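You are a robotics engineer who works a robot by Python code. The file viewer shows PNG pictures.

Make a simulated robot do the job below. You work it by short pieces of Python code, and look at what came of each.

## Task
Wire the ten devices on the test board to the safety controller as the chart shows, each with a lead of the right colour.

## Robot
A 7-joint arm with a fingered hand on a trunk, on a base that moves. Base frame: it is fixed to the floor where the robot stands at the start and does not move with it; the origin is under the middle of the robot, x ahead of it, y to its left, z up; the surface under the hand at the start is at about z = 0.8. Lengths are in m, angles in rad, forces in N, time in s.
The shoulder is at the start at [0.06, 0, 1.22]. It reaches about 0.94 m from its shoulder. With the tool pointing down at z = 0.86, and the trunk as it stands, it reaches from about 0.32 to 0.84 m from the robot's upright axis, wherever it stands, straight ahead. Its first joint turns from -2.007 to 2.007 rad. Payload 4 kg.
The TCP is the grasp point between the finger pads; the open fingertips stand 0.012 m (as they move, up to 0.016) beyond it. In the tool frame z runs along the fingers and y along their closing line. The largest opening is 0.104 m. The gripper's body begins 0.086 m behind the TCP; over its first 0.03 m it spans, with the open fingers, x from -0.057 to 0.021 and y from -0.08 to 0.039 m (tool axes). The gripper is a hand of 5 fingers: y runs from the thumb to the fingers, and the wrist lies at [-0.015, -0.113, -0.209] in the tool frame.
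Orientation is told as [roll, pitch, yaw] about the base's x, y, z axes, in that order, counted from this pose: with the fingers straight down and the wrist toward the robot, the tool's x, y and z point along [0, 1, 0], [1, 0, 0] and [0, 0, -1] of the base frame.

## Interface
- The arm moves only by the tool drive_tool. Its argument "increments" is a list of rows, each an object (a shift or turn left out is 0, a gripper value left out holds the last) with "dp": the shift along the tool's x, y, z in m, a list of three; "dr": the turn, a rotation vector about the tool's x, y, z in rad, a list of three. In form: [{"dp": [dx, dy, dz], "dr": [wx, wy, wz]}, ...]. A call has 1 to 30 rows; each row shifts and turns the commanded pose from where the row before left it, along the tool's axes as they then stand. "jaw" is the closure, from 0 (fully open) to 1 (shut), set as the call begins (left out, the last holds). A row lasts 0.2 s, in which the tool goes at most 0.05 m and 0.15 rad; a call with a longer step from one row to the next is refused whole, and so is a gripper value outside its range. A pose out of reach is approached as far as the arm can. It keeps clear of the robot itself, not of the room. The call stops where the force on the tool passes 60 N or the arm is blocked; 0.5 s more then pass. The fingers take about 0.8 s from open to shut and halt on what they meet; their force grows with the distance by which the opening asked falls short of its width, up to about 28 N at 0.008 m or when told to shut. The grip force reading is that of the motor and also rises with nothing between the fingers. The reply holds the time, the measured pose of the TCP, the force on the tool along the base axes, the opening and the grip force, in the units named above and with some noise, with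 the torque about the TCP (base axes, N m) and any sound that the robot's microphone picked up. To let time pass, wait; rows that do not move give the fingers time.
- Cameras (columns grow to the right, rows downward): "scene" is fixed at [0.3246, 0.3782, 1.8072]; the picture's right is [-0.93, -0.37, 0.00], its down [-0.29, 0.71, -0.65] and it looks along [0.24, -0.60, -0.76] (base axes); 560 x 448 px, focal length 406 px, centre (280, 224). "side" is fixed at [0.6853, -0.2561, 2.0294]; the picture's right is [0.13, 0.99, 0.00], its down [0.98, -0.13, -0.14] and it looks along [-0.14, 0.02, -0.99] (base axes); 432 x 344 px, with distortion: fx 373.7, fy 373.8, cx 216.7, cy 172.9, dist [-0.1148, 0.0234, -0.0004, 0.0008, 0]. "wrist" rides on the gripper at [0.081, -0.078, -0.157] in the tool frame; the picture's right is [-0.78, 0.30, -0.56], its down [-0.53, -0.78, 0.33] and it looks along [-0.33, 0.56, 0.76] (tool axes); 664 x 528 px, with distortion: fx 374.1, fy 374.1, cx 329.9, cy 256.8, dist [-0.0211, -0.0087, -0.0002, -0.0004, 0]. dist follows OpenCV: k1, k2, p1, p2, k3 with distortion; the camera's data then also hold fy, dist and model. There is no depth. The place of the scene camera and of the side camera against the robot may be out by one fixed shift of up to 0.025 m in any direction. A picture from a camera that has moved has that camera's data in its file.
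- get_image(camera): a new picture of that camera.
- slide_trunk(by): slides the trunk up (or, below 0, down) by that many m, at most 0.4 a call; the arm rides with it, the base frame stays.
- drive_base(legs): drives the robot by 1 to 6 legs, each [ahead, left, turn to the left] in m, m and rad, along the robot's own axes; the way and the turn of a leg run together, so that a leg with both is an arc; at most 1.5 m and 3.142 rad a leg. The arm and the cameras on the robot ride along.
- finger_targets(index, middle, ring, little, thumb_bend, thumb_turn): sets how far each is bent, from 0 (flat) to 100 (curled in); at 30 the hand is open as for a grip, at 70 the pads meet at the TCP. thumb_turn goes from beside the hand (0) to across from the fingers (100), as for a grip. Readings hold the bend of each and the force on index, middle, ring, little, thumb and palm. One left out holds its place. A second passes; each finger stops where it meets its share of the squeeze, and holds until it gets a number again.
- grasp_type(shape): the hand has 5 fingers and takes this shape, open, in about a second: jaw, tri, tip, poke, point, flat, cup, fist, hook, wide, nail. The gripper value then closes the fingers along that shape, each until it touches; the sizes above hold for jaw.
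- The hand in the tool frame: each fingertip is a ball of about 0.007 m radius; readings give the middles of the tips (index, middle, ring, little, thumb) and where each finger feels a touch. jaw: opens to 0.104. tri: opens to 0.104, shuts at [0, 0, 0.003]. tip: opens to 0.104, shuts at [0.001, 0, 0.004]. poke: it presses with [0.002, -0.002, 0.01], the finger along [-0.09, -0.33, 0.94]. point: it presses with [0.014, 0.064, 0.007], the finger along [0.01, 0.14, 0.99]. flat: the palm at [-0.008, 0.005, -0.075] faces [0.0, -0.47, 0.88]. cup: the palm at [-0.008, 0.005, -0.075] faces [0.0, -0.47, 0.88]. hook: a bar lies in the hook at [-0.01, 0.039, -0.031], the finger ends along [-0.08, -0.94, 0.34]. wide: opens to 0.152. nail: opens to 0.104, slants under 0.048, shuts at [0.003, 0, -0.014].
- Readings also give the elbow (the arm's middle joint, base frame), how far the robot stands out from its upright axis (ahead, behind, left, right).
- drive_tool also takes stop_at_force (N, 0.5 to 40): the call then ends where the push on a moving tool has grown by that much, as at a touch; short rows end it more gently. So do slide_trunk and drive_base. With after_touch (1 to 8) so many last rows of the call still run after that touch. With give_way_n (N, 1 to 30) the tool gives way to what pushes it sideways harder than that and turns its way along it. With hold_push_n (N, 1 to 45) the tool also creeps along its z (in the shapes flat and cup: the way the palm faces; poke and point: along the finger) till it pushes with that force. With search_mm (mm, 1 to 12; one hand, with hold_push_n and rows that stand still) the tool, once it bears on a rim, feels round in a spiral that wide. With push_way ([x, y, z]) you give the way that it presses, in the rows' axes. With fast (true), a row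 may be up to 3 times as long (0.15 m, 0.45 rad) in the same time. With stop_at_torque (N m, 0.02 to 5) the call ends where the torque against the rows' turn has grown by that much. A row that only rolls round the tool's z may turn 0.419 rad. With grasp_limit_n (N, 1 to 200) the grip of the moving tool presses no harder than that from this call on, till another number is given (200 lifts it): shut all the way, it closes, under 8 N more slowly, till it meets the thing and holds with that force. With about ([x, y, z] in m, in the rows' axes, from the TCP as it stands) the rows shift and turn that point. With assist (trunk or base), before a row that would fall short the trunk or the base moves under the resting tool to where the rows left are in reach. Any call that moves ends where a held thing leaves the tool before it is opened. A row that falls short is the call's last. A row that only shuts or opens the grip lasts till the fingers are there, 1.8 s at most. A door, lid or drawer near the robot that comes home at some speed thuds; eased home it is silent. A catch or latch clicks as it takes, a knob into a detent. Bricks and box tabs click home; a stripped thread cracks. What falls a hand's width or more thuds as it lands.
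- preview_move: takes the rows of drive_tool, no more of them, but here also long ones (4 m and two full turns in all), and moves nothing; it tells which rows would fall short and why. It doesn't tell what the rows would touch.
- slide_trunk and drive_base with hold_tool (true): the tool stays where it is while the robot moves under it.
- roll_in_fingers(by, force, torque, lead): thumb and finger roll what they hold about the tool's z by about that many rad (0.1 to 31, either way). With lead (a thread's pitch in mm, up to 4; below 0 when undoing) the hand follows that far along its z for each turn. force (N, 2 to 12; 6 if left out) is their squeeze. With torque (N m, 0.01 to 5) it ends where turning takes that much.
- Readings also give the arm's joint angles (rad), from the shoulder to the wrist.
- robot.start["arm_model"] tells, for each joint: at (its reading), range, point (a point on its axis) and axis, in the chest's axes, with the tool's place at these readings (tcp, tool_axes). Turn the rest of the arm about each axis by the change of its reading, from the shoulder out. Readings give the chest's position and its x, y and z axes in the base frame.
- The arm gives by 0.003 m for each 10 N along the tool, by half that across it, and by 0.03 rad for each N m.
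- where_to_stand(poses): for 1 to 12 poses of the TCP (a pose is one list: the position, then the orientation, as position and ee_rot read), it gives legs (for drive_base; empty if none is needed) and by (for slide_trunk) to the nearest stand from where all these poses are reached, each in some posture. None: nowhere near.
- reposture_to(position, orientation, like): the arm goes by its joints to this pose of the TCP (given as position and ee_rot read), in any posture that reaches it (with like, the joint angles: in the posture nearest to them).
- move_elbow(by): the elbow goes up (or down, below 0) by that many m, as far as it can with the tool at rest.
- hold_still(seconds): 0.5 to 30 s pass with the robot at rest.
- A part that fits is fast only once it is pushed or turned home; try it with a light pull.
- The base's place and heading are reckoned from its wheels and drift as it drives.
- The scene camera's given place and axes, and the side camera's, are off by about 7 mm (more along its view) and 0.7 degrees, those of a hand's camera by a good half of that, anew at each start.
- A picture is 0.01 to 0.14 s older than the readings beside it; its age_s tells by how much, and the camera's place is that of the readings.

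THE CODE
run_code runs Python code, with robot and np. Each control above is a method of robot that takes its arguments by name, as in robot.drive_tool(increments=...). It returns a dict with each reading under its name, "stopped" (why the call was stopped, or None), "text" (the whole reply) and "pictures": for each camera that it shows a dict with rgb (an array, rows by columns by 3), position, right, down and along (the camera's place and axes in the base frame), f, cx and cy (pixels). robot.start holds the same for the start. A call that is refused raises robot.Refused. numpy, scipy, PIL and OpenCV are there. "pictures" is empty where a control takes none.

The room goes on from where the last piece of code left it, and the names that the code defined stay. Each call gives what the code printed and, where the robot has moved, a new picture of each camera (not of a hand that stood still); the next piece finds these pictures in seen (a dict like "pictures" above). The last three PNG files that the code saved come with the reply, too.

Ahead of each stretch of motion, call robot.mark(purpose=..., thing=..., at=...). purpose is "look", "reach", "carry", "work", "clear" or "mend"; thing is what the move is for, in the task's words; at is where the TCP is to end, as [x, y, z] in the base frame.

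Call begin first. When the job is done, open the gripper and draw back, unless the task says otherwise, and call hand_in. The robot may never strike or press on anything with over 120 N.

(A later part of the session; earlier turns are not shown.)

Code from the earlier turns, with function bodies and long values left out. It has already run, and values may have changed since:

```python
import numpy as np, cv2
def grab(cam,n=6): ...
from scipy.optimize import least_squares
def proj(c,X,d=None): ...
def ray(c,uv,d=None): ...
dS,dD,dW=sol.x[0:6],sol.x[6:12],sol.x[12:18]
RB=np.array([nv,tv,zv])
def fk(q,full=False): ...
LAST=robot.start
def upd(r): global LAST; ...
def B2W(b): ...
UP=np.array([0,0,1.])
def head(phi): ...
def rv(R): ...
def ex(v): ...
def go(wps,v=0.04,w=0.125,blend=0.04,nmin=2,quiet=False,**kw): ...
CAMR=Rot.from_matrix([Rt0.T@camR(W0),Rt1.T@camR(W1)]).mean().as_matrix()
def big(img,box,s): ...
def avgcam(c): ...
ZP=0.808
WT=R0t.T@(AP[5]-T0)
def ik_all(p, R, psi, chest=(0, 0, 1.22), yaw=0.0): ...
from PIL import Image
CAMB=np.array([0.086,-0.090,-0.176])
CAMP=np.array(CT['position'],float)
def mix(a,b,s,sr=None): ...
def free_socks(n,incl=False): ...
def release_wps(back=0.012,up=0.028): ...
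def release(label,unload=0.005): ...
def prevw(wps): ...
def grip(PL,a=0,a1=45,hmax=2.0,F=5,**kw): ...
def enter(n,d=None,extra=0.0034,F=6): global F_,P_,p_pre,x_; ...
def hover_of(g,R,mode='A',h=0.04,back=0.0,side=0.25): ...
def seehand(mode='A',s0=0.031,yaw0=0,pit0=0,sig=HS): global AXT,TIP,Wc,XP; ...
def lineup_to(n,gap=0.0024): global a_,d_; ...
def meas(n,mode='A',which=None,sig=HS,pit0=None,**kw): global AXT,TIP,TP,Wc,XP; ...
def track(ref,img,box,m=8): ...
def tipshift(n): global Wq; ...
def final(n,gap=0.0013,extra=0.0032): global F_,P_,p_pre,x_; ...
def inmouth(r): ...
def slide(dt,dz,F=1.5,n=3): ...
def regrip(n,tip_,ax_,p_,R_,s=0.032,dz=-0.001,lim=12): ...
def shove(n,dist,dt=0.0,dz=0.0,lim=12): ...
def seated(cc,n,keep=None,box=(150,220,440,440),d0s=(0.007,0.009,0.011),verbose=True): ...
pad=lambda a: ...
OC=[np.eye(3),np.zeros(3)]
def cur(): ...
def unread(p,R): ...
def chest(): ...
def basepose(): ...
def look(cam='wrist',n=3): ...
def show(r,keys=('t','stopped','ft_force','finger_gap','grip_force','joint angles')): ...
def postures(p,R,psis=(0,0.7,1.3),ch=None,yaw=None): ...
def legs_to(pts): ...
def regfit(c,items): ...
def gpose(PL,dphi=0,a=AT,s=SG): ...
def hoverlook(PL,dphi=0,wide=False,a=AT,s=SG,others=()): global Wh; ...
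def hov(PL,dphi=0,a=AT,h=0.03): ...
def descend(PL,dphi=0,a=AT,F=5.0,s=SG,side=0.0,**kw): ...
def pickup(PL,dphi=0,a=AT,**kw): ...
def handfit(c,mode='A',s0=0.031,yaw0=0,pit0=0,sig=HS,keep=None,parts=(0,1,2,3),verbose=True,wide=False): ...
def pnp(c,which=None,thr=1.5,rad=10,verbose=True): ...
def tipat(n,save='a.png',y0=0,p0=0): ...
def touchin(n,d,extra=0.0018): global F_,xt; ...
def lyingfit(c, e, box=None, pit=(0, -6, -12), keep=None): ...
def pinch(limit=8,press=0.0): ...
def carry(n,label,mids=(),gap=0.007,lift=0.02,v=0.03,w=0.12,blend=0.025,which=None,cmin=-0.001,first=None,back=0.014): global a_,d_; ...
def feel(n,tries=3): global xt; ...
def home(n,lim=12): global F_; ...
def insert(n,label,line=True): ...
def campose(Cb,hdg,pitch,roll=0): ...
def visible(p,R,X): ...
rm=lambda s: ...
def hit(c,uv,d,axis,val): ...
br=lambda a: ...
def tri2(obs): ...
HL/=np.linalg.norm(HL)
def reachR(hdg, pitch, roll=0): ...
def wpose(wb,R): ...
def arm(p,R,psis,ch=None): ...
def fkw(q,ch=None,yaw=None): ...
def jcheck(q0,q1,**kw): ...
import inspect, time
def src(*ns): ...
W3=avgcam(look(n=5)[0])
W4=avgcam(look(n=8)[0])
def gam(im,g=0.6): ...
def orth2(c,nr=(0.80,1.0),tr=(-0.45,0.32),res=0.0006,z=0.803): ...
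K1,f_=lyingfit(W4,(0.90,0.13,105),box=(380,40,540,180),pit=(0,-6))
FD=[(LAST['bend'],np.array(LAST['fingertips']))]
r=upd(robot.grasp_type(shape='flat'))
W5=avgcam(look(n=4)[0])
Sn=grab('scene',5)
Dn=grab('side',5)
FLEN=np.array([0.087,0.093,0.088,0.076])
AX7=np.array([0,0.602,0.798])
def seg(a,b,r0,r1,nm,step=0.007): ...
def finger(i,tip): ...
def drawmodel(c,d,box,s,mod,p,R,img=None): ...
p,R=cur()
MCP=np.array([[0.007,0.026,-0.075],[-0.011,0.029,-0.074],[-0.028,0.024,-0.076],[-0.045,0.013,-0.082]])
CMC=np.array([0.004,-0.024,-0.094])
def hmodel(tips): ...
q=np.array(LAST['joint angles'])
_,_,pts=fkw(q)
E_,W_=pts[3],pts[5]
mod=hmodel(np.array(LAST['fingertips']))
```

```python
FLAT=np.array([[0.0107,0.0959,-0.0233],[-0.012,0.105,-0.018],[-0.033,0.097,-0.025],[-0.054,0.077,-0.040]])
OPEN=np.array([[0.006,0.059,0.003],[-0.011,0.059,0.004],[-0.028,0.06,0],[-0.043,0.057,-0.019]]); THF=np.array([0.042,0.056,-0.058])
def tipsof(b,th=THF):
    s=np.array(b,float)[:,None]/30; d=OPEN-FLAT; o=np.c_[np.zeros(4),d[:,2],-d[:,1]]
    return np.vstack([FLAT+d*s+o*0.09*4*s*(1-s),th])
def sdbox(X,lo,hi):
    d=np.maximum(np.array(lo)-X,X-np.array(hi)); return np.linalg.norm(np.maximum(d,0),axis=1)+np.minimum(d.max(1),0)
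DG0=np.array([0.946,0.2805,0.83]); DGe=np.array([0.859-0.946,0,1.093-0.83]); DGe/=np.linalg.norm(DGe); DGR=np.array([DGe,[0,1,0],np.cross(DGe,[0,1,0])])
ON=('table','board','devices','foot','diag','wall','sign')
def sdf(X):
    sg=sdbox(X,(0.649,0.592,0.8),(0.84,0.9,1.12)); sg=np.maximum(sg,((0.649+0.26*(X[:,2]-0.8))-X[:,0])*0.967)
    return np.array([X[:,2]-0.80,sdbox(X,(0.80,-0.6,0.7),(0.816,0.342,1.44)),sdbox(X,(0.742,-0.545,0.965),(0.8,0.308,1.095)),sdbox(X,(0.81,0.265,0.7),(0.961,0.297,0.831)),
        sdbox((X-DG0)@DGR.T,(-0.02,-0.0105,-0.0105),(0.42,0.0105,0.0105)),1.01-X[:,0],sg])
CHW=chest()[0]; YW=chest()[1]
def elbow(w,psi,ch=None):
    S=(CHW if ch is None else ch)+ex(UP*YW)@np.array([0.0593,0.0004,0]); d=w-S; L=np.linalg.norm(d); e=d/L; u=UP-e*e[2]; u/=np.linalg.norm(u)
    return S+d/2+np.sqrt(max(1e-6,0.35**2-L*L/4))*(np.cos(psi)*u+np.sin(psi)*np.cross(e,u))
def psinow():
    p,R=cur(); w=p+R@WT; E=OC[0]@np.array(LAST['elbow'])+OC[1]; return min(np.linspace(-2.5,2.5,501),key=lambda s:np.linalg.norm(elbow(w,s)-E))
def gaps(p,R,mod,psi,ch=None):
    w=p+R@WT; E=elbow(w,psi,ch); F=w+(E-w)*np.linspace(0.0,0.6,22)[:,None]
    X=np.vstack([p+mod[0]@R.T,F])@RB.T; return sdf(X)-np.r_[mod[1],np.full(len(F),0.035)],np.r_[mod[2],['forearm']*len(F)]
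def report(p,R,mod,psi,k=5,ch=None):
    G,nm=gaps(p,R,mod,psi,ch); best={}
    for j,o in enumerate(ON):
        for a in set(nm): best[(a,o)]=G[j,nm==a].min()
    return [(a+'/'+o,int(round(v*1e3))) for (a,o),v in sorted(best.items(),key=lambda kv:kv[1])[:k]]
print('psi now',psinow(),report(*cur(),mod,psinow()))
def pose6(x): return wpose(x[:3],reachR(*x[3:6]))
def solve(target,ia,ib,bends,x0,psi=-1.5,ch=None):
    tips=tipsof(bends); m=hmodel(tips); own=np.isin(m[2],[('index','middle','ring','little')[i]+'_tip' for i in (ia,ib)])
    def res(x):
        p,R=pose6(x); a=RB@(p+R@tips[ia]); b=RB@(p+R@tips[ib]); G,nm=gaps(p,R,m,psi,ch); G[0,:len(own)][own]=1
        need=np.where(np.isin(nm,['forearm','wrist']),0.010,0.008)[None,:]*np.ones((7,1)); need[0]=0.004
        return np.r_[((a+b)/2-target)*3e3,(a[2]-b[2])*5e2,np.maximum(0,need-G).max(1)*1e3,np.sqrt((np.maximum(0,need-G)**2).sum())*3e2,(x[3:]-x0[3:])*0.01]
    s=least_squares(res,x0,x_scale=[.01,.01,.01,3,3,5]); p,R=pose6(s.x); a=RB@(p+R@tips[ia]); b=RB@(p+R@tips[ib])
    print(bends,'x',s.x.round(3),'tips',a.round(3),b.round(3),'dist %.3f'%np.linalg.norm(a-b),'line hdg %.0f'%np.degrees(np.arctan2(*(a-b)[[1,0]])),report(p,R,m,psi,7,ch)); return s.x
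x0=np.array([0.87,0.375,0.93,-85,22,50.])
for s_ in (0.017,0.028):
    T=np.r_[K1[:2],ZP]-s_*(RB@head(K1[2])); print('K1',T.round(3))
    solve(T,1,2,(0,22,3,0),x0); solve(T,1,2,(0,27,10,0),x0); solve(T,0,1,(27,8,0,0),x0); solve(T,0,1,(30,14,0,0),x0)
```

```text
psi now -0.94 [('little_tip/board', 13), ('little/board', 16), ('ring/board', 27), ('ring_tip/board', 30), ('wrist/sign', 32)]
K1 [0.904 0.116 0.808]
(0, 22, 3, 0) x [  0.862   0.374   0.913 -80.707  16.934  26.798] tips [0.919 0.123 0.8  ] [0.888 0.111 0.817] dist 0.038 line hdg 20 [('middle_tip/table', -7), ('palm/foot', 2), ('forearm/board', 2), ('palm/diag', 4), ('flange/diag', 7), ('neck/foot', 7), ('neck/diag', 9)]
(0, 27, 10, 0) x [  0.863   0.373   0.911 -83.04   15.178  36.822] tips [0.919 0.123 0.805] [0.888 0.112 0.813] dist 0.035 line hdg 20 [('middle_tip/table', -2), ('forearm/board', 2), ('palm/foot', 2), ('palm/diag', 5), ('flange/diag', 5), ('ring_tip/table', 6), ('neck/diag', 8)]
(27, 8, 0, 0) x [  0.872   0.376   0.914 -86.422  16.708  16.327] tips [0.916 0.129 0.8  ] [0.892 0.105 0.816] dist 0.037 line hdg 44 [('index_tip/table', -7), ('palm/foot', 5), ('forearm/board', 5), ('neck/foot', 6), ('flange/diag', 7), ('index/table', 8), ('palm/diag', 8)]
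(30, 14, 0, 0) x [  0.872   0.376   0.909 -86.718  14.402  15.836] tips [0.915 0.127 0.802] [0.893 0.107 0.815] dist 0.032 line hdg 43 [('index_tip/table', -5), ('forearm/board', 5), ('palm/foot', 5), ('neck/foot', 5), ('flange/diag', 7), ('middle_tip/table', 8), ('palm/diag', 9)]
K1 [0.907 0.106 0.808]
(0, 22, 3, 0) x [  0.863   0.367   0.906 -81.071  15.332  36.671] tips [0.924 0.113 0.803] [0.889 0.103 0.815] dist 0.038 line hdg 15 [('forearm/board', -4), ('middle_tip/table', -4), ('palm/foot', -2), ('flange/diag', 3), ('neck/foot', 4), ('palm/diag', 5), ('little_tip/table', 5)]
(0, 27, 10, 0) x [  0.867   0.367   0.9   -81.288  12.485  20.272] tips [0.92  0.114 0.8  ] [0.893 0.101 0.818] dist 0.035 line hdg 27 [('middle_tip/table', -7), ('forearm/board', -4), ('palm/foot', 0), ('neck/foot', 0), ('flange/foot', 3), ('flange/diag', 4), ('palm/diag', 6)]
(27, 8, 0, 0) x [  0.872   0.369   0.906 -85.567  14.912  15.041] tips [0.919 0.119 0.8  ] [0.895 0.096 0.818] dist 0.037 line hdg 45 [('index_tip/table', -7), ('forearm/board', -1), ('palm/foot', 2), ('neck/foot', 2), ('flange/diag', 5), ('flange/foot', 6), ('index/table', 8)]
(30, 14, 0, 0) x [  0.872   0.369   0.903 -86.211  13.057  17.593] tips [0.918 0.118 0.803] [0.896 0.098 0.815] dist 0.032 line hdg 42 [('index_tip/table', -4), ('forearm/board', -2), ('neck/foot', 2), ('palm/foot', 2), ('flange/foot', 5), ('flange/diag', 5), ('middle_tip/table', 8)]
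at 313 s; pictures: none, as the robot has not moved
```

```python
def solve1(n,z,ids,bends,x0,psi=-1.5,ch=None,cf=0.010,ch_=0.007,t=None):
    tips=tipsof(bends); m=hmodel(tips); own=np.isin(m[2],[('index','middle','ring','little')[i]+'_tip' for i in ids])
    def res(x):
        p,R=pose6(x); a=(p+tips[list(ids)]@R.T)@RB.T; G,nm=gaps(p,R,m,psi,ch); G[0,:len(own)][own]=1
        need=np.where(np.isin(nm,['forearm','wrist']),cf,ch_)[None,:]*np.ones((7,1)); need[0]=0.004; c=a.mean(0)
        return np.r_[(c[0]-n)*3e3,(a[:,2]-z)*3e3,((c[1]+0.2)*10 if t is None else (c[1]-t)*3e3),np.maximum(0,need-G).max(1)*3e3,(x[3:]-x0[3:])*0.005]
    s=least_squares(res,x0,x_scale=[.01,.01,.01,3,3,5]); p,R=pose6(s.x); a=(p+tips[:4]@R.T)@RB.T
    print(bends,'x',s.x.round(3).tolist(),'tips',a.round(3).tolist(),report(p,R,m,psi,6,ch)); return s.x
for rol in (20,50,80):
    x0=np.array([0.865,0.385,0.93,-83,20,rol*1.])
    for b in ((0,0,0,0),(0,6,0,0),(0,12,0,0)): solve1(0.905,0.8215,(1,),b,x0)
print('V')
x0=np.array([0.865,0.385,0.93,-83,20,30.])
for b in ((0,6,0,0),(0,10,2,0),(0,14,5,0)): solve1(0.905,0.818,(1,2),b,x0)
print('K2')
x0=np.array([0.865,0.385,0.93,-90,20,40.])
for b in ((0,0,0,0),(0,6,0,0)): solve1(0.851,0.8215,(1,),b,x0)
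```

```text
(0, 0, 0, 0) x [0.86, 0.383, 0.925, -80.152, 20.541, 14.547] tips [[0.926, 0.127, 0.829], [0.905, 0.115, 0.822], [0.883, 0.123, 0.821], [0.859, 0.146, 0.823]] [('thenar/foot', 7), ('palm/foot', 7), ('palm/diag', 7), ('thenar/diag', 8), ('forearm/board', 10), ('neck/foot', 11)]
(0, 6, 0, 0) x [0.865, 0.382, 0.916, -81.668, 16.741, 11.683] tips [[0.925, 0.12, 0.836], [0.905, 0.112, 0.822], [0.881, 0.116, 0.83], [0.858, 0.139, 0.832]] [('palm/foot', 7), ('thenar/foot', 7), ('palm/diag', 7), ('neck/foot', 8), ('forearm/board', 10), ('thenar/diag', 10)]
(0, 12, 0, 0) x [0.871, 0.383, 0.909, -82.764, 13.502, 3.181] tips [[0.926, 0.115, 0.842], [0.905, 0.111, 0.822], [0.883, 0.111, 0.842], [0.859, 0.133, 0.845]] [('thenar/foot', 7), ('neck/foot', 7), ('palm/diag', 7), ('flange/diag', 9), ('forearm/board', 10), ('palm/foot', 11)]
(0, 0, 0, 0) x [0.86, 0.383, 0.925, -80.151, 20.542, 14.547] tips [[0.926, 0.127, 0.829], [0.905, 0.115, 0.822], [0.883, 0.123, 0.821], [0.859, 0.146, 0.823]] [('thenar/foot', 7), ('palm/foot', 7), ('palm/diag', 7), ('thenar/diag', 8), ('forearm/board', 10), ('neck/foot', 11)]
(0, 6, 0, 0) x [0.865, 0.382, 0.916, -81.669, 16.74, 11.683] tips [[0.925, 0.12, 0.836], [0.905, 0.112, 0.822], [0.881, 0.116, 0.83], [0.858, 0.139, 0.832]] [('palm/foot', 7), ('thenar/foot', 7), ('palm/diag', 7), ('neck/foot', 8), ('forearm/board', 10), ('thenar/diag', 10)]
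(0, 12, 0, 0) x [0.85, 0.383, 0.932, -81.526, 19.635, 50.771] tips [[0.905, 0.119, 0.851], [0.905, 0.124, 0.822], [0.875, 0.127, 0.821], [0.859, 0.154, 0.813]] [('little_tip/table', 6), ('palm/diag', 6), ('thenar/diag', 6), ('palm/foot', 7), ('flange/board', 9), ('wrist/board', 9)]
(0, 0, 0, 0) x [0.844, 0.383, 0.937, -77.551, 21.682, 74.612] tips [[0.91, 0.124, 0.852], [0.903, 0.121, 0.828], [0.893, 0.137, 0.814], [0.883, 0.166, 0.804]] [('little_tip/table', -3), ('thenar/diag', 1), ('cam/diag', 1), ('palm/diag', 2), ('neck/diag', 4), ('little/table', 4)]
(0, 6, 0, 0) x [0.865, 0.382, 0.916, -81.669, 16.74, 11.682] tips [[0.925, 0.12, 0.836], [0.905, 0.112, 0.822], [0.881, 0.116, 0.83], [0.858, 0.139, 0.832]] [('thenar/foot', 7), ('palm/foot', 7), ('palm/diag', 7), ('neck/foot', 8), ('forearm/board', 10), ('thenar/diag', 10)]
(0, 12, 0, 0) x [0.85, 0.383, 0.934, -81.672, 20.248, 55.413] tips [[0.903, 0.12, 0.851], [0.905, 0.125, 0.822], [0.875, 0.129, 0.819], [0.86, 0.157, 0.811]] [('little_tip/table', 4), ('thenar/diag', 6), ('palm/diag', 6), ('palm/foot', 6), ('flange/board', 9), ('wrist/board', 9)]
V
(0, 6, 0, 0) x [0.85, 0.381, 0.924, -76.7, 19.571, 28.243] tips [[0.931, 0.126, 0.837], [0.916, 0.12, 0.817], [0.891, 0.124, 0.82], [0.868, 0.147, 0.818]] [('thenar/diag', 4), ('palm/diag', 5), ('palm/foot', 5), ('wrist/board', 8), ('forearm/board', 8), ('flange/board', 9)]
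(0, 10, 2, 0) x [0.85, 0.381, 0.924, -77.405, 18.608, 31.972] tips [[0.928, 0.123, 0.842], [0.917, 0.122, 0.817], [0.891, 0.124, 0.82], [0.867, 0.146, 0.819]] [('thenar/diag', 4), ('palm/diag', 5), ('palm/foot', 6), ('wrist/board', 8), ('forearm/board', 8), ('flange/board', 9)]
(0, 14, 5, 0) x [0.85, 0.382, 0.921, -78.322, 17.149, 35.411] tips [[0.924, 0.12, 0.848], [0.917, 0.124, 0.817], [0.891, 0.123, 0.82], [0.865, 0.145, 0.82]] [('thenar/diag', 5), ('palm/diag', 5), ('palm/foot', 6), ('wrist/board', 9), ('forearm/board', 9), ('flange/board', 9)]
K2
(0, 0, 0, 0) x [0.871, 0.377, 0.93, -93.211, 21.247, 37.608] tips [[0.874, 0.111, 0.838], [0.855, 0.107, 0.822], [0.839, 0.123, 0.815], [0.826, 0.153, 0.811]] [('little_tip/board', 3), ('little_tip/table', 4), ('palm/foot', 5), ('forearm/board', 6), ('little/board', 6), ('flange/diag', 7)]
(0, 6, 0, 0) x [0.872, 0.391, 0.959, -96.76, 26.707, 60.087] tips [[0.855, 0.133, 0.848], [0.852, 0.136, 0.822], [0.834, 0.153, 0.815], [0.829, 0.185, 0.81]] [('little_tip/table', 3), ('little_tip/board', 6), ('palm/diag', 6), ('cam/diag', 6), ('neck/diag', 7), ('palm/foot', 7)]
at 313 s; pictures: none, as the robot has not moved
```

```python
print('V index+middle')
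x0=np.array([0.87,0.385,0.91,-85,14,5.])
for b in ((6,6,0,0),(10,8,0,0),(12,12,0,0),(16,16,0,0)): solve1(0.905,0.818,(0,1),b,x0,cf=0.008,ch_=0.006)
print('lower trunk'); solve1(0.905,0.818,(0,1),(10,8,0,0),x0,cf=0.008,ch_=0.006,ch=CHW-UP*0.06)
print('lower trunk+base'); solve1(0.905,0.818,(0,1),(10,8,0,0),x0,cf=0.008,ch_=0.006,ch=CHW-UP*0.06+B2W([0.01,0.016,0]))
print('psi'); 
for ps in (-1.0,-1.3,-1.8): solve1(0.905,0.818,(0,1),(10,8,0,0),x0,cf=0.008,ch_=0.006,psi=ps)
def bestclear(tips,ids,t,x0,psi=-1.5,pinch_=False):
    m=hmodel(tips); own=np.isin(m[2],[('index_tip','middle_tip','ring_tip','little_tip','thumb')[i] for i in ids])
    def res(x):
        p,R=pose6(x); a=(p+tips[list(ids)]@R.T)@RB.T; G,nm=gaps(p,R,m,psi); G[0,:len(own)][own]=1; G[0]+=0.009
        return np.r_[(a[:,1].mean()-t)*5e3,(a[:,2].mean()-0.8085)*5e3,(a[0,2]-a[1,2])*2e3,np.maximum(0,0.014-G).max(1)**1.5*1e4]
    s=least_squares(res,x0,x_scale=[.01,.01,.01,3,3,5]); p,R=pose6(s.x); a=(p+tips[list(ids)]@R.T)@RB.T; G,nm=gaps(p,R,m,psi)
    print('t',t,'x',s.x.round(3).tolist(),'mid n %.3f'%a[:,0].mean(),'dz %.0f'%((a[0,2]-a[1,2])*1e3),'line %.0f'%np.degrees(np.arctan2(*(a[0]-a[1])[[1,0]])),[r_ for r_ in report(p,R,m,psi,9) if 'tip/table' not in r_[0] or 'little' in r_[0]][:5]); return s.x
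print('scissor middle+ring')
for t in (0.13,0.15,0.17,0.19,0.21,0.23): bestclear(tipsof((0,26,6,0)),(1,2),t,np.array([0.86,t+0.26,0.92,-83,19,50.]))
print('tip pinch'); TIPS_T=FD[0][1].copy()
for t in (0.15,0.17,0.19,0.21,0.23): bestclear(TIPS_T,(4,0),t,np.array([0.865,max(0.385,t+0.19),0.96,-100,29,45.]))
```

```text
V index+middle
(6, 6, 0, 0) x [0.879, 0.38, 0.927, -85.991, 19.77, -5.522] tips [[0.915, 0.122, 0.818], [0.895, 0.112, 0.818], [0.874, 0.116, 0.833], [0.852, 0.138, 0.842]] [('thenar/foot', 6), ('flange/diag', 6), ('palm/diag', 8), ('forearm/board', 8), ('neck/diag', 10), ('middle_tip/table', 11)]
(10, 8, 0, 0) x [0.878, 0.38, 0.914, -86.432, 16.42, 3.459] tips [[0.915, 0.118, 0.818], [0.895, 0.109, 0.818], [0.872, 0.112, 0.833], [0.851, 0.136, 0.837]] [('thenar/foot', 6), ('flange/diag', 6), ('neck/foot', 7), ('palm/diag', 7), ('forearm/board', 8), ('palm/foot', 9)]
(12, 12, 0, 0) x [0.88, 0.38, 0.91, -86.127, 14.413, -4.449] tips [[0.915, 0.117, 0.818], [0.895, 0.109, 0.818], [0.875, 0.109, 0.841], [0.853, 0.132, 0.847]] [('thenar/foot', 6), ('flange/diag', 6), ('neck/foot', 6), ('forearm/board', 8), ('palm/diag', 8), ('palm/foot', 10)]
(16, 16, 0, 0) x [0.879, 0.381, 0.906, -85.885, 12.47, -4.303] tips [[0.915, 0.117, 0.818], [0.895, 0.11, 0.818], [0.876, 0.107, 0.847], [0.854, 0.13, 0.852]] [('neck/foot', 6), ('flange/diag', 6), ('thenar/foot', 8), ('forearm/board', 8), ('palm/diag', 8), ('palm/foot', 10)]
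lower trunk
(10, 8, 0, 0) x [0.877, 0.378, 0.913, -86.102, 16.228, 3.52] tips [[0.915, 0.116, 0.818], [0.895, 0.106, 0.818], [0.872, 0.11, 0.833], [0.85, 0.133, 0.837]] [('neck/foot', 6), ('flange/diag', 6), ('thenar/foot', 7), ('palm/diag', 8), ('forearm/board', 8), ('palm/foot', 9)]
lower trunk+base
(10, 8, 0, 0) x [0.874, 0.375, 0.913, -85.55, 16.228, 3.517] tips [[0.915, 0.113, 0.818], [0.895, 0.103, 0.818], [0.873, 0.106, 0.833], [0.85, 0.13, 0.837]] [('neck/foot', 6), ('flange/diag', 6), ('forearm/board', 8), ('palm/foot', 9), ('thenar/foot', 9), ('palm/diag', 9)]
psi
(10, 8, 0, 0) x [0.879, 0.382, 0.919, -86.433, 17.376, 3.068] tips [[0.915, 0.122, 0.818], [0.895, 0.112, 0.818], [0.873, 0.116, 0.833], [0.851, 0.139, 0.838]] [('thenar/foot', 6), ('palm/diag', 6), ('flange/diag', 7), ('forearm/board', 8), ('neck/diag', 9), ('cam/wall', 9)]
(10, 8, 0, 0) x [0.878, 0.38, 0.913, -86.415, 16.23, 3.537] tips [[0.915, 0.117, 0.818], [0.895, 0.108, 0.818], [0.872, 0.112, 0.833], [0.851, 0.135, 0.837]] [('thenar/foot', 6), ('flange/diag', 6), ('neck/foot', 6), ('palm/diag', 7), ('forearm/board', 8), ('palm/foot', 9)]
(10, 8, 0, 0) x [0.879, 0.383, 0.919, -86.416, 17.427, 3.046] tips [[0.915, 0.122, 0.818], [0.895, 0.113, 0.818], [0.873, 0.116, 0.833], [0.851, 0.14, 0.838]] [('thenar/foot', 6), ('palm/diag', 6), ('flange/diag', 7), ('forearm/board', 8), ('neck/diag', 9), ('cam/wall', 9)]
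scissor middle+ring
t 0.13 x [0.865, 0.377, 0.937, -92.796, 22.296, 51.73] mid n 0.867 dz -1 line 6 [('little_tip/table', 1), ('forearm/board', 6), ('little_tip/board', 7), ('little/table', 7), ('cam/diag', 7)]
t 0.15 x [0.853, 0.381, 0.962, -87.37, 28.292, 52.417] mid n 0.878 dz -0 line 11 [('little_tip/table', 3), ('forearm/board', 9), ('flange/board', 10), ('cam/diag', 10), ('palm/diag', 10)]
t 0.17 x [0.852, 0.387, 0.982, -88.694, 33.445, 52.535] mid n 0.871 dz 0 line 10 [('little_tip/table', 5), ('little_tip/board', 9), ('flange/board', 9), ('thenar/diag', 9), ('palm/diag', 10)]
t 0.19 x [0.846, 0.4, 0.99, -86.816, 35.394, 50.888] mid n 0.871 dz -0 line 13 [('little_tip/table', 7), ('flange/board', 8), ('little_tip/board', 8), ('little/foot', 8), ('thenar/diag', 8)]
t 0.21 x [0.838, 0.41, 1.0, -84.09, 37.922, 46.68] mid n 0.870 dz -2 line 18 [('little/foot', 3), ('flange/board', 6), ('little_tip/board', 6), ('palm/board', 6), ('thenar/diag', 6)]
t 0.23 x [0.892, 0.492, 0.916, -100.791, 17.704, 57.536] mid n 0.860 dz 2 line -4 [('little/foot', -20), ('little_tip/foot', -20), ('ring/foot', -17), ('middle/foot', -5), ('little_tip/table', -5)]
tip pinch
t 0.15 x [0.873, 0.341, 0.944, -129.324, 25.65, 53.638] mid n 0.815 dz 0 line 20 [('palm/board', -25), ('forearm/board', -23), ('thenar/board', -14), ('middle_tip/board', -12), ('neck/board', -11)]
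t 0.17 x [0.88, 0.375, 0.933, -102.992, 20.776, 49.844] mid n 0.908 dz -4 line 47 [('thumb/table', -1), ('flange/diag', 4), ('forearm/board', 5), ('palm/board', 5), ('palm/foot', 6)]
t 0.19 x [0.867, 0.38, 0.949, -95.881, 25.016, 48.081] mid n 0.919 dz -2 line 55 [('thumb/table', 0), ('forearm/board', 8), ('cam/diag', 9), ('flange/diag', 9), ('palm/board', 9)]
t 0.21 x [0.864, 0.381, 0.969, -93.564, 29.78, 42.542] mid n 0.921 dz -1 line 61 [('thumb/table', 0), ('flange/diag', 10), ('palm/diag', 10), ('little_tip/foot', 10), ('palm/board', 10)]
t 0.23 x [0.874, 0.382, 0.992, -99.802, 37.163, 40.113] mid n 0.913 dz 3 line 55 [('thumb/table', 2), ('thumb/foot', 4), ('little/foot', 4), ('little_tip/foot', 4), ('palm/diag', 6)]
at 313 s; pictures: none, as the robot has not moved
```

```python
def x6(p,R):
    w=RB@(p+R@WT); f=RB@R@HL; hdg=np.degrees(np.arctan2(f[1],f[0])); pit=-np.degrees(np.arcsin(f[2])); R0=reachR(hdg,pit,0)
    return np.r_[w,hdg,pit,np.degrees(rv(R@R0.T)@(R@HL))]
XS=np.array([1,1,1,1/400,1/400,1/900])
def plan(xa,xb,mod,psi,N=12,init=None,need=0.015,own=None,ch=None,smooth=300,extra=None,nfev=40):
    X0=np.linspace(xa,xb,N+1) if init is None else np.array([[np.interp(s,np.linspace(0,1,len(init)),np.array(init)[:,k]) for k in range(6)] for s in np.linspace(0,1,N+1)])
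    def hinge(x,psi_):
        p,R=pose6(x); G,nm=gaps(p,R,mod,psi_,ch); G[0]+=0.004; G[6]-=0.005
        return (np.maximum(0,need-G).max(1)*1e3)**1.5*0.3
    ps=np.linspace(*(psi if np.ndim(psi) else (psi,psi)),N+1)
    def full(v): return np.vstack([xa,v.reshape(-1,6),xb])
    def res(v):
        X=full(v); out=[]
        for i in range(N):
            out.append(hinge((X[i]+X[i+1])/2,ps[i]))
            if i: out.append(hinge(X[i],ps[i]))
        out+=[(np.diff(X,axis=0)*XS*smooth*0.3).ravel(),(np.diff(X,2,axis=0)*XS*smooth).ravel()]
        return np.concatenate(out)
    from scipy.sparse import lil_matrix
    m=(2*N-1)*7+N*6+(N-1)*6; Sp=lil_matrix((m,(N-1)*6)); row=0
    def mark_(r0,r1,idx):
        for i in idx:
            if 1<=i<=N-1: Sp[r0:r1,(i-1)*6:i*6]=1
    for i in range(N):
        mark_(row,row+7,(i,i+1)); row+=7
        if i: mark_(row,row+7,(i,)); row+=7
    for i in range(N): mark_(row,row+6,(i,i+1)); row+=6
    for i in range(N-1): mark_(row,row+6,(i,i+1,i+2)); row+=6
    s=least_squares(res,X0[1:-1].ravel(),jac_sparsity=Sp,x_scale=np.tile([.01,.01,.01,4,4,9],N-1),max_nfev=nfev,diff_step=1e-4); X=full(s.x); print('cost %.1f'%s.cost)
    for x,ps_ in zip(X,ps): print(x.round(3).tolist(),report(*pose6(x),mod,ps_,3,ch))
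    return X
TV=tipsof((10,8,0,0)); MV=hmodel(TV)
XV=solve1(0.905,0.818,(0,1),(10,8,0,0),np.array([0.87,0.385,0.91,-85,14,5.]),cf=0.008,ch_=0.006)
XH=solve1(0.905,0.836,(0,1),(10,8,0,0),XV,cf=0.014,ch_=0.012,t=0.135)
xa=x6(*cur()); print(xa)
t0=time.time()
P1=plan(xa,XH,MV,(-1.1,-1.35),init=[xa,[0.79,0.51,0.99,-72,22,55],[0.83,0.47,0.95,-83,17,60],[0.86,0.43,0.93,-86,15,35],XH]); print(time.time()-t0)
```

```text
(10, 8, 0, 0) x [0.878, 0.38, 0.914, -86.432, 16.42, 3.459] tips [[0.915, 0.118, 0.818], [0.895, 0.109, 0.818], [0.872, 0.112, 0.833], [0.851, 0.136, 0.837]] [('thenar/foot', 6), ('flange/diag', 6), ('neck/foot', 7), ('palm/diag', 7), ('forearm/board', 8), ('palm/foot', 9)]
(10, 8, 0, 0) x [0.856, 0.402, 0.919, -81.642, 13.538, 0.749] tips [[0.914, 0.14, 0.835], [0.895, 0.128, 0.837], [0.873, 0.13, 0.852], [0.849, 0.152, 0.856]] [('thenar/diag', 10), ('flange/board', 11), ('thenar/foot', 12), ('palm/diag', 13), ('palm/board', 16), ('neck/foot', 17)]
[  0.74560039   0.51633859   1.06331794 -53.97996134  36.12242165
  33.58520187]
cost 153.3
[0.746, 0.516, 1.063, -53.98, 36.122, 33.585] [('little_tip/board', 5), ('little/board', 8), ('ring/board', 23)]
[0.761, 0.519, 1.035, -58.118, 32.451, 52.048] [('little/board', 17), ('little_tip/board', 17), ('wrist/sign', 29)]
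[0.77, 0.517, 1.01, -64.879, 28.819, 65.615] [('index_tip/diag', 13), ('little/board', 14), ('little_tip/board', 15)]
[0.78, 0.511, 0.99, -70.227, 23.446, 74.259] [('little_tip/foot', 14), ('little/board', 14), ('thumb/diag', 15)]
[0.793, 0.5, 0.974, -73.713, 18.55, 77.926] [('palm/board', 13), ('thumb/diag', 14), ('little_tip/foot', 15)]
[0.805, 0.487, 0.96, -76.847, 15.437, 77.757] [('palm/board', 13), ('thumb/diag', 14), ('little_tip/foot', 14)]
[0.815, 0.473, 0.948, -80.077, 13.944, 75.226] [('palm/board', 13), ('thumb/diag', 14), ('thenar/diag', 14)]
[0.825, 0.458, 0.939, -83.409, 13.067, 71.369] [('palm/board', 13), ('thenar/diag', 14), ('little/foot', 14)]
[0.834, 0.442, 0.932, -86.083, 12.456, 65.295] [('little_tip/board', 12), ('flange/board', 12), ('thenar/diag', 12)]
[0.844, 0.424, 0.926, -87.312, 11.752, 53.422] [('little_tip/board', 9), ('flange/board', 9), ('thenar/diag', 10)]
[0.851, 0.407, 0.921, -86.369, 12.033, 35.63] [('little_tip/board', 10), ('thenar/diag', 10), ('flange/board', 11)]
[0.856, 0.401, 0.918, -85.072, 12.878, 17.087] [('flange/board', 12), ('palm/board', 12), ('thenar/diag', 13)]
[0.856, 0.402, 0.919, -81.642, 13.538, 0.749] [('thenar/diag', 10), ('flange/board', 11), ('thenar/foot', 12)]
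6.221887111663818
at 313 s; pictures: none, as the robot has not moved
```

```python
def simq(X,q,ch=None):
    # least-motion tracking, to foresee the elbow
    out=[]
    for x in X:
        p,R=pose6(x)
        for it in range(12):
            pp,RR,pts=fkw(q,ch); _,_,_,axs=fk(q,True); axs=axs@ex(UP*YW).T
            J=np.vstack([np.cross(axs,pp-pts).T,axs.T]); e=np.r_[p-pp,rv(R@RR.T)]
            q=q+np.linalg.pinv(J)@e*0.5
        pp,RR,pts=fkw(q,ch); w=pp+RR@WT; ps=min(np.linspace(-2.5,0,251),key=lambda s:np.linalg.norm(elbow(w,s,ch)-pts[3])); out.append((q.copy(),ps))
    return out
for ps in (-1.2,-1.5):
    q=ik_all(*pose6(P1[0]-[0,0,0.04,0,0,0]),ps,CHW-UP*0.04,YW)[0][0]; print(ps,'elbow z',elbow(B2W(P1[0][:3])-UP*0.04,ps,CHW-UP*0.04)[2].round(3))
    for q_,s_ in simq(list(P1[1:])+[XV],q,CHW-UP*0.04)[::2]: print('   ',q_.round(2),round(s_,2))
print(LAST['elbow'])
```

```text
-1.2 elbow z 1.121
    [-1.44  1.48 -1.37  1.28  0.58  1.02  2.34] -1.35
    [-1.39  1.69 -1.52  1.22  0.57  1.17  2.85] -1.6
    [-1.32  1.78 -1.57  1.19  0.51  1.25  2.97] -1.69
    [-1.26  1.8  -1.53  1.19  0.49  1.29  2.91] -1.67
    [-1.19  1.77 -1.45  1.19  0.45  1.29  2.65] -1.58
    [-1.13  1.67 -1.28  1.19  0.35  1.25  2.09] -1.38
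    [-1.03  1.64 -1.2   1.14  0.33  1.27  1.89] -1.29
-1.5 elbow z 1.058
    [-1.45  1.65 -1.59  1.28  0.87  1.13  2.2 ] -1.63
    [-1.38  1.83 -1.72  1.22  0.81  1.26  2.74] -1.84
    [-1.31  1.91 -1.77  1.19  0.74  1.32  2.86] -1.93
    [-1.25  1.94 -1.73  1.19  0.71  1.37  2.8 ] -1.91
    [-1.2   1.91 -1.65  1.19  0.68  1.36  2.53] -1.83
    [-1.15  1.82 -1.49  1.19  0.61  1.32  1.96] -1.64
    [-1.07  1.77 -1.42  1.14  0.59  1.33  1.76] -1.56
[0.5265, 0.3151, 1.21]
at 313 s; pictures: none, as the robot has not moved
```

```python
robot.mark(purpose='reach',thing='black lead behind the board',at=[float(x) for x in pose6(XV)[0]])
r=upd(robot.slide_trunk(by=-0.035)); show(r); print(r['bend'],r['fingertips'],r['finger forces'])
r=upd(robot.move_elbow(by=-0.09)); show(r); CHW,YW=chest(); print(r['bend'],r['fingertips'],r['elbow'],psinow(),RB@CHW)
FD.append((LAST['bend'],np.array(LAST['fingertips'])))
mod=hmodel(np.array(LAST['fingertips'])); print(report(*cur(),mod,psinow()))
W5=avgcam(look(n=4)[0]); Sn=grab('scene',5)
Image.fromarray(drawmodel(Sn,dS,(0,280,140,448),6,mod,*cur())).save('a.png')
```

```text
TCP(board) [0.8734 0.4346 0.8461] {'t': 314.4, 'stopped': None, 'ft_force': [0.1, 0.2, -0.3], 'finger_gap': 0.0, 'grip_force': 0.0, 'joint angles': [-1.386, 1.248, -1.016, 1.339, 0.234, 0.906, 2.196]}
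[0.0, 0.0, 0.0, 3.0, 70.0, 0.0] [[0.0104, 0.0954, -0.0244], [-0.011, 0.1046, -0.0162], [-0.0337, 0.0976, -0.0239], [-0.0542, 0.0724, -0.0326], [0.0403, 0.0568, -0.0473]] [0.0, 0.0, 0.1, 0.0, 0.0, 0.0]
TCP(board) [0.8732 0.4346 0.8457] {'t': 315.8, 'stopped': None, 'ft_force': [0.9, -0.5, 0.1], 'finger_gap': 0.0, 'grip_force': 0.0, 'joint angles': [-1.491, 1.543, -1.41, 1.337, 0.801, 1.045, 1.89]}
[0.0, 0.0, 0.0, 3.0, 32.0, 0.0] [[0.0104, 0.0954, -0.0244], [-0.011, 0.1046, -0.0162], [-0.0337, 0.0976, -0.0239], [-0.0552, 0.073, -0.0327], [0.0414, 0.057, -0.0467]] [0.5043, 0.3429, 1.0818] -1.42 [0.31632498 0.11099856 1.0724    ]
[('little_tip/board', 7), ('little/board', 12), ('ring/board', 23), ('ring_tip/board', 26), ('wrist/sign', 31)]
at 316 s; pictures: scene, wrist, side, a.png
```

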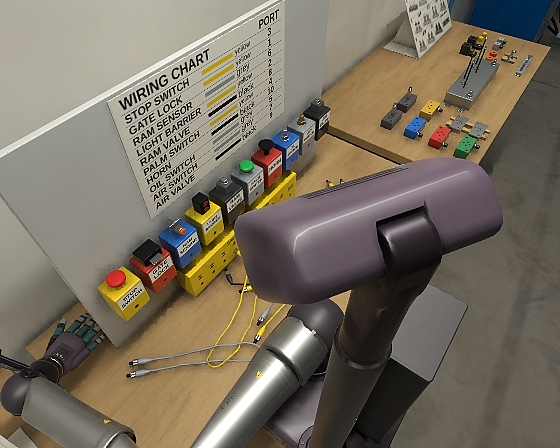

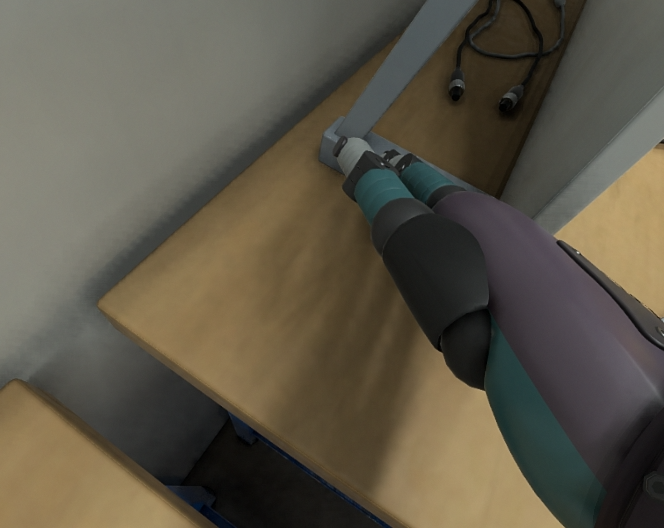

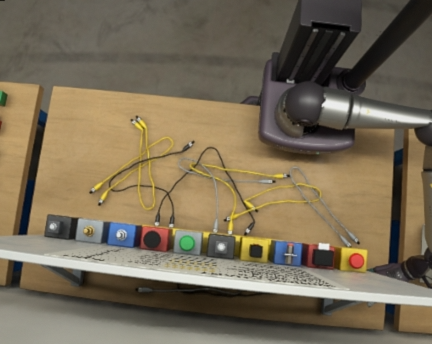

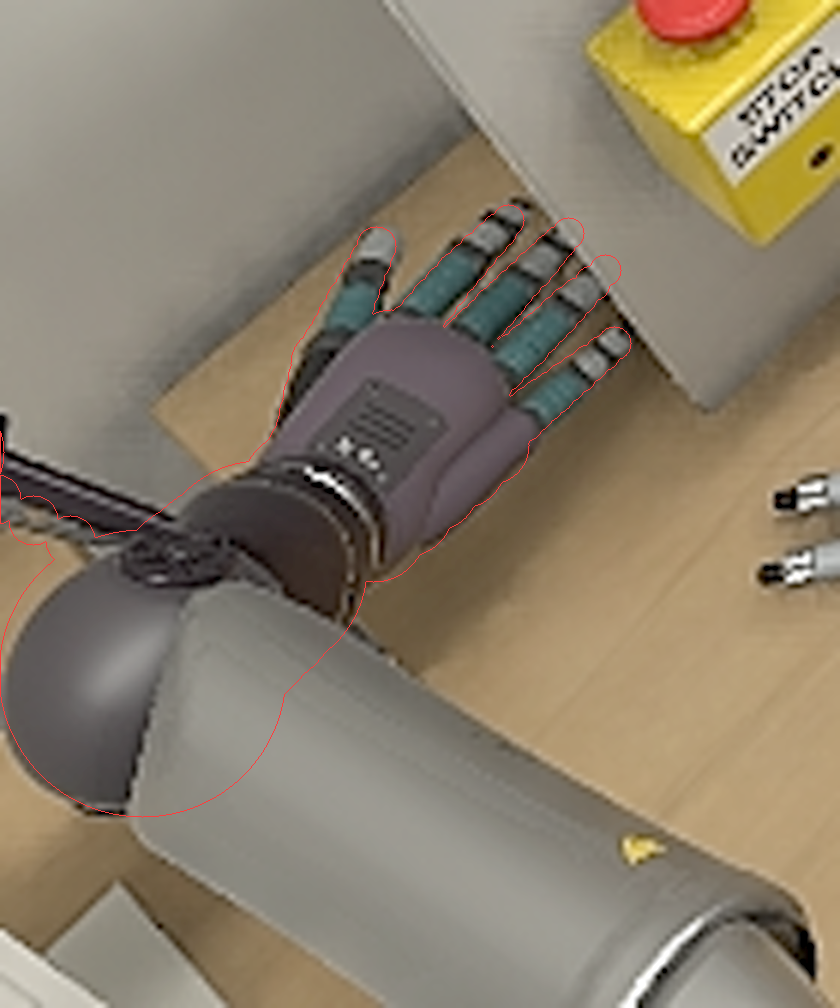

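```python
FLAT=FD[-1][1][:4].copy(); THF=FD[-1][1][4].copy()
_hm=hmodel
def hmodel(tips):
    X,r_,nm=_hm(tips); S=seg([0.02,-0.078,-0.163],CAMP-CAMR[:,2]*0.012,0.009,0.009,'mount',0.012)
    return np.vstack([X,[s[0] for s in S]]),np.r_[r_,[s[1] for s in S]],np.r_[nm,[s[2] for s in S]]
MF=hmodel(tipsof((0,0,0,0),THF)); tipsof.__defaults__=(THF,)
XV=solve1(0.905,0.818,(0,1),(10,8,0,0),np.array([0.87,0.385,0.91,-85,14,5.]),cf=0.008,ch_=0.006,psi=-1.45)
XH=XV+np.array([-0.016,0.022,0.004,3,-1.0,2]); print(report(*pose6(XH),MF,-1.5,6))
xa=x6(*cur())
P1=plan(xa,XH,MF,(-1.5,-1.6),init=[xa,[0.772,0.515,1.0,-66,27,62],[0.805,0.487,0.96,-77,15,72],[0.834,0.442,0.932,-86,12.5,62],[0.852,0.41,0.921,-86,12,33],XH])
for q_,s_ in simq(list(P1[1:])+[XV],np.array(LAST['joint angles']))[::2]: print('   ',q_.round(2),round(s_,2))
prevw([pose6(x) for x in P1[1:]]+[pose6(XV)])
```

```text
(10, 8, 0, 0) x [0.878, 0.379, 0.914, -86.146, 16.107, -2.031] tips [[0.915, 0.117, 0.818], [0.895, 0.107, 0.818], [0.873, 0.109, 0.835], [0.85, 0.133, 0.834]] [('thenar/foot', 6), ('flange/diag', 6), ('neck/foot', 7), ('forearm/board', 8), ('palm/diag', 8), ('palm/foot', 10)]
[('thenar/foot', 7), ('thenar/diag', 11), ('palm/diag', 12), ('neck/foot', 13), ('palm/foot', 15), ('flange/board', 16)]
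cost 83.4
[0.745, 0.517, 1.029, -54.056, 36.165, 33.454] [('little_tip/board', 7), ('little/board', 12), ('ring/board', 23)]
[0.76, 0.52, 1.019, -59.413, 32.482, 52.657] [('little_tip/board', 18), ('little/board', 18), ('ring_tip/foot', 23)]
[0.772, 0.519, 1.009, -66.04, 28.784, 68.407] [('ring_tip/foot', 17), ('little/board', 20), ('little_tip/board', 21)]
[0.785, 0.514, 0.999, -72.353, 25.061, 79.967] [('thumb/diag', 13), ('little_tip/foot', 17), ('palm/board', 17)]
[0.801, 0.504, 0.988, -76.823, 21.377, 86.017] [('palm/board', 14), ('little_tip/foot', 15), ('thumb/diag', 15)]
[0.816, 0.489, 0.977, -81.004, 18.635, 87.48] [('palm/board', 14), ('little_tip/foot', 14), ('thumb/diag', 15)]
[0.828, 0.472, 0.964, -85.24, 16.959, 85.306] [('thenar/diag', 14), ('palm/board', 14), ('little/foot', 16)]
[0.838, 0.453, 0.952, -88.743, 15.796, 79.915] [('thenar/diag', 15), ('little/foot', 16), ('palm/board', 16)]
[0.847, 0.433, 0.941, -90.843, 14.753, 71.404] [('flange/board', 13), ('thenar/diag', 14), ('ring_tip/board', 14)]
[0.852, 0.414, 0.932, -90.835, 13.699, 59.008] [('flange/board', 12), ('thenar/diag', 12), ('little_tip/board', 12)]
[0.855, 0.4, 0.925, -88.625, 13.362, 42.016] [('thenar/diag', 12), ('little_tip/board', 12), ('flange/board', 12)]
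[0.858, 0.397, 0.921, -86.021, 13.801, 21.514] [('palm/board', 13), ('thenar/diag', 13), ('flange/board', 14)]
[0.862, 0.401, 0.918, -83.146, 15.107, -0.031] [('thenar/foot', 7), ('thenar/diag', 11), ('palm/diag', 12)]
    [-1.45  1.65 -1.52  1.27  0.82  1.1   2.29] -1.58
    [-1.37  1.81 -1.69  1.19  0.77  1.28  2.89] -1.8
    [-1.28  1.88 -1.75  1.15  0.71  1.38  3.07] -1.89
    [-1.22  1.9  -1.71  1.15  0.68  1.42  3.  ] -1.87
    [-1.17  1.89 -1.6   1.18  0.65  1.37  2.68] -1.78
    [-1.14  1.8  -1.44  1.19  0.57  1.29  2.07] -1.59
    [-1.06  1.75 -1.34  1.13  0.51  1.32  1.72] -1.47
would fall short: row 4, 5, 6, 7 (row 4: the arm would meet the robot's body; short by 0.003 m and 0.017 rad; another posture of the arm reaches the last pose; with assist the robot looks for a place from which the rows are in reach)
at 316 s; pictures: scene, wrist, side
```

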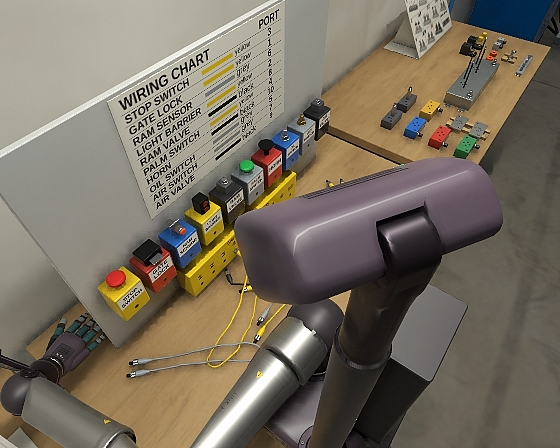

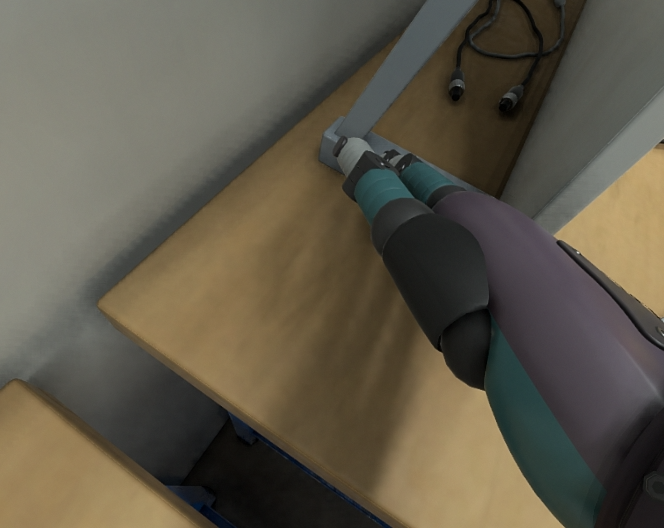

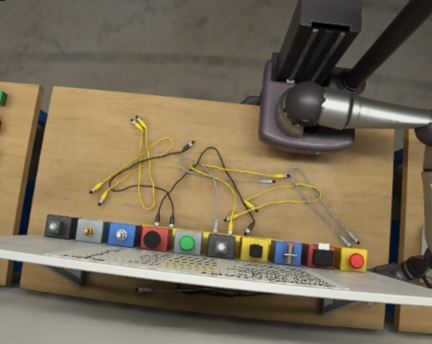

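```python
s=inspect.getsource(plan).replace("nfev=40):","nfev=40,rmax=68):").replace("X0[1:-1].ravel(),jac","np.minimum(X0[1:-1],[9,9,9,0,90,rmax-0.1]).ravel(),bounds=(-np.inf,np.tile([9,9,9,0,90,rmax],N-1)),jac"); exec(s)
XH=XV+np.array([-0.017,0.019,0.007,3,-0.5,9]); print(report(*pose6(XH),MF,-1.5,6))
P1=plan(xa,XH,MF,(-1.5,-1.6),init=P1,nfev=80)
for q_,s_ in simq(list(P1[1:])+[XV],np.array(LAST['joint angles']))[::2]: print('   ',q_.round(2),round(s_,2))
r=prevw([pose6(x) for x in P1[1:]]+[pose6(XV)]); print({k:v for k,v in r.items() if k not in('text','pictures')})
```

```text
[('thenar/diag', 10), ('palm/diag', 11), ('thenar/foot', 11), ('palm/foot', 14), ('neck/foot', 15), ('flange/board', 16)]
cost 122.5
[0.745, 0.517, 1.029, -54.056, 36.165, 33.454] [('little_tip/board', 7), ('little/board', 12), ('ring/board', 23)]
[0.766, 0.525, 1.018, -60.726, 32.852, 48.293] [('little_tip/board', 18), ('little/board', 19), ('wrist/sign', 23)]
[0.784, 0.529, 1.007, -68.656, 29.286, 59.417] [('ring_tip/foot', 15), ('little/board', 19), ('little_tip/board', 19)]
[0.801, 0.53, 0.995, -76.591, 25.337, 65.979] [('little/board', 15), ('little_tip/board', 16), ('thumb/diag', 17)]
[0.818, 0.525, 0.984, -82.98, 20.845, 67.982] [('little/board', 13), ('thumb/diag', 13), ('little_tip/foot', 13)]
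[0.832, 0.511, 0.971, -87.104, 16.96, 67.993] [('thumb/diag', 12), ('palm/board', 13), ('little/board', 14)]
[0.841, 0.487, 0.956, -89.502, 14.651, 67.996] [('palm/board', 12), ('thumb/diag', 12), ('ring_tip/board', 13)]
[0.845, 0.46, 0.944, -90.518, 13.975, 67.992] [('ring_tip/board', 12), ('thenar/diag', 12), ('palm/board', 12)]
[0.849, 0.434, 0.935, -90.974, 13.324, 65.738] [('thenar/diag', 13), ('ring_tip/board', 13), ('little_tip/board', 13)]
[0.852, 0.413, 0.929, -90.57, 12.8, 57.183] [('thenar/diag', 12), ('little_tip/board', 12), ('flange/board', 12)]
[0.855, 0.399, 0.925, -88.808, 13.04, 43.044] [('thenar/diag', 12), ('flange/board', 12), ('little_tip/board', 12)]
[0.858, 0.395, 0.922, -86.399, 13.947, 25.27] [('palm/board', 13), ('flange/board', 13), ('thenar/diag', 13)]
[0.861, 0.398, 0.921, -83.146, 15.607, 6.969] [('thenar/diag', 10), ('palm/diag', 11), ('thenar/foot', 11)]
    [-1.43  1.64 -1.5   1.24  0.8   1.13  2.25] -1.56
    [-1.31  1.76 -1.64  1.07  0.74  1.38  2.75] -1.73
    [-1.22  1.82 -1.68  1.    0.65  1.53  2.86] -1.79
    [-1.19  1.88 -1.66  1.09  0.65  1.47  2.85] -1.81
    [-1.17  1.89 -1.6   1.18  0.65  1.37  2.65] -1.78
    [-1.15  1.81 -1.45  1.2   0.59  1.29  2.13] -1.61
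    [-1.06  1.75 -1.34  1.13  0.51  1.32  1.72] -1.47
every row is in reach

{'stopped': None, 'every row is in reach': '', 'fingertips at the last pose, as now bent (base frame)': [[0.918, -0.117, 0.831], [0.895, -0.123, 0.828], [0.875, -0.11, 0.833], [0.858, -0.08, 0.832], [0.956, -0.078, 0.835]]}
at 316 s; pictures: scene, wrist, side
```

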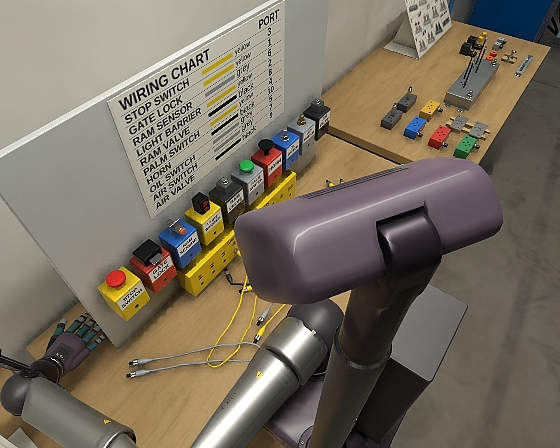

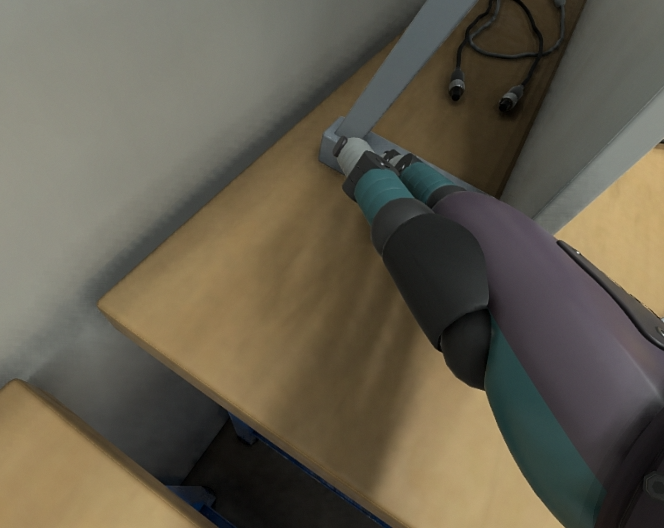

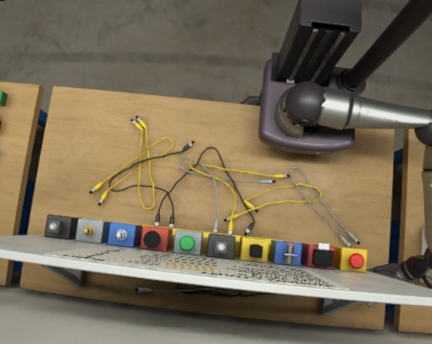

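```python
def st_(k=4):
    m=hmodel(np.array(LAST['fingertips'])); ps=psinow(); p,R=cur()
    print('x',x6(p,R).round(3).tolist(),'psi %.2f'%ps,'chest z %.3f'%chest()[0][2],report(p,R,m,ps,k),'F',(RB@np.array(LAST['ft_force'])).round(1),'ff',LAST['finger forces'])
r=go([pose6(x) for x in P1[1:7]],v=0.012,w=0.07,blend=0.012,stop_at_force=6); st_()
W6=avgcam(look(n=4)[0]); Sn=grab('scene',5)
Image.fromarray(drawmodel(Sn,dS,(0,270,150,448),6,hmodel(np.array(LAST['fingertips'])),*cur())).save('a.png')
Image.fromarray(gam(W6['rgb'])).resize((1328,1056),Image.BICUBIC).save('b.png')
```

```text
rows 22 err mm [ 1.9 -0.5 -1.5] deg 0.26
TCP(board) [0.9264 0.2767 0.8782] {'t': 323.9, 'stopped': None, 'ft_force': [0.3, -0.1, -0.2], 'finger_gap': 0.0, 'grip_force': 0.1, 'joint angles': [-1.199, 1.845, -1.66, 1.031, 0.628, 1.517, 2.875]}
x [0.843, 0.486, 0.955, -89.495, 14.771, 68.223] psi -1.78 chest z 1.076 [('thumb/diag', 10), ('little_tip/foot', 12), ('thenar/diag', 13), ('palm/board', 13)] F [ 0.3 -0.  -0.2] ff [0.1, 0.1, 0.0, 0.0, 0.0, 0.1]
at 324 s; pictures: scene, wrist, side, a.png, b.png
```

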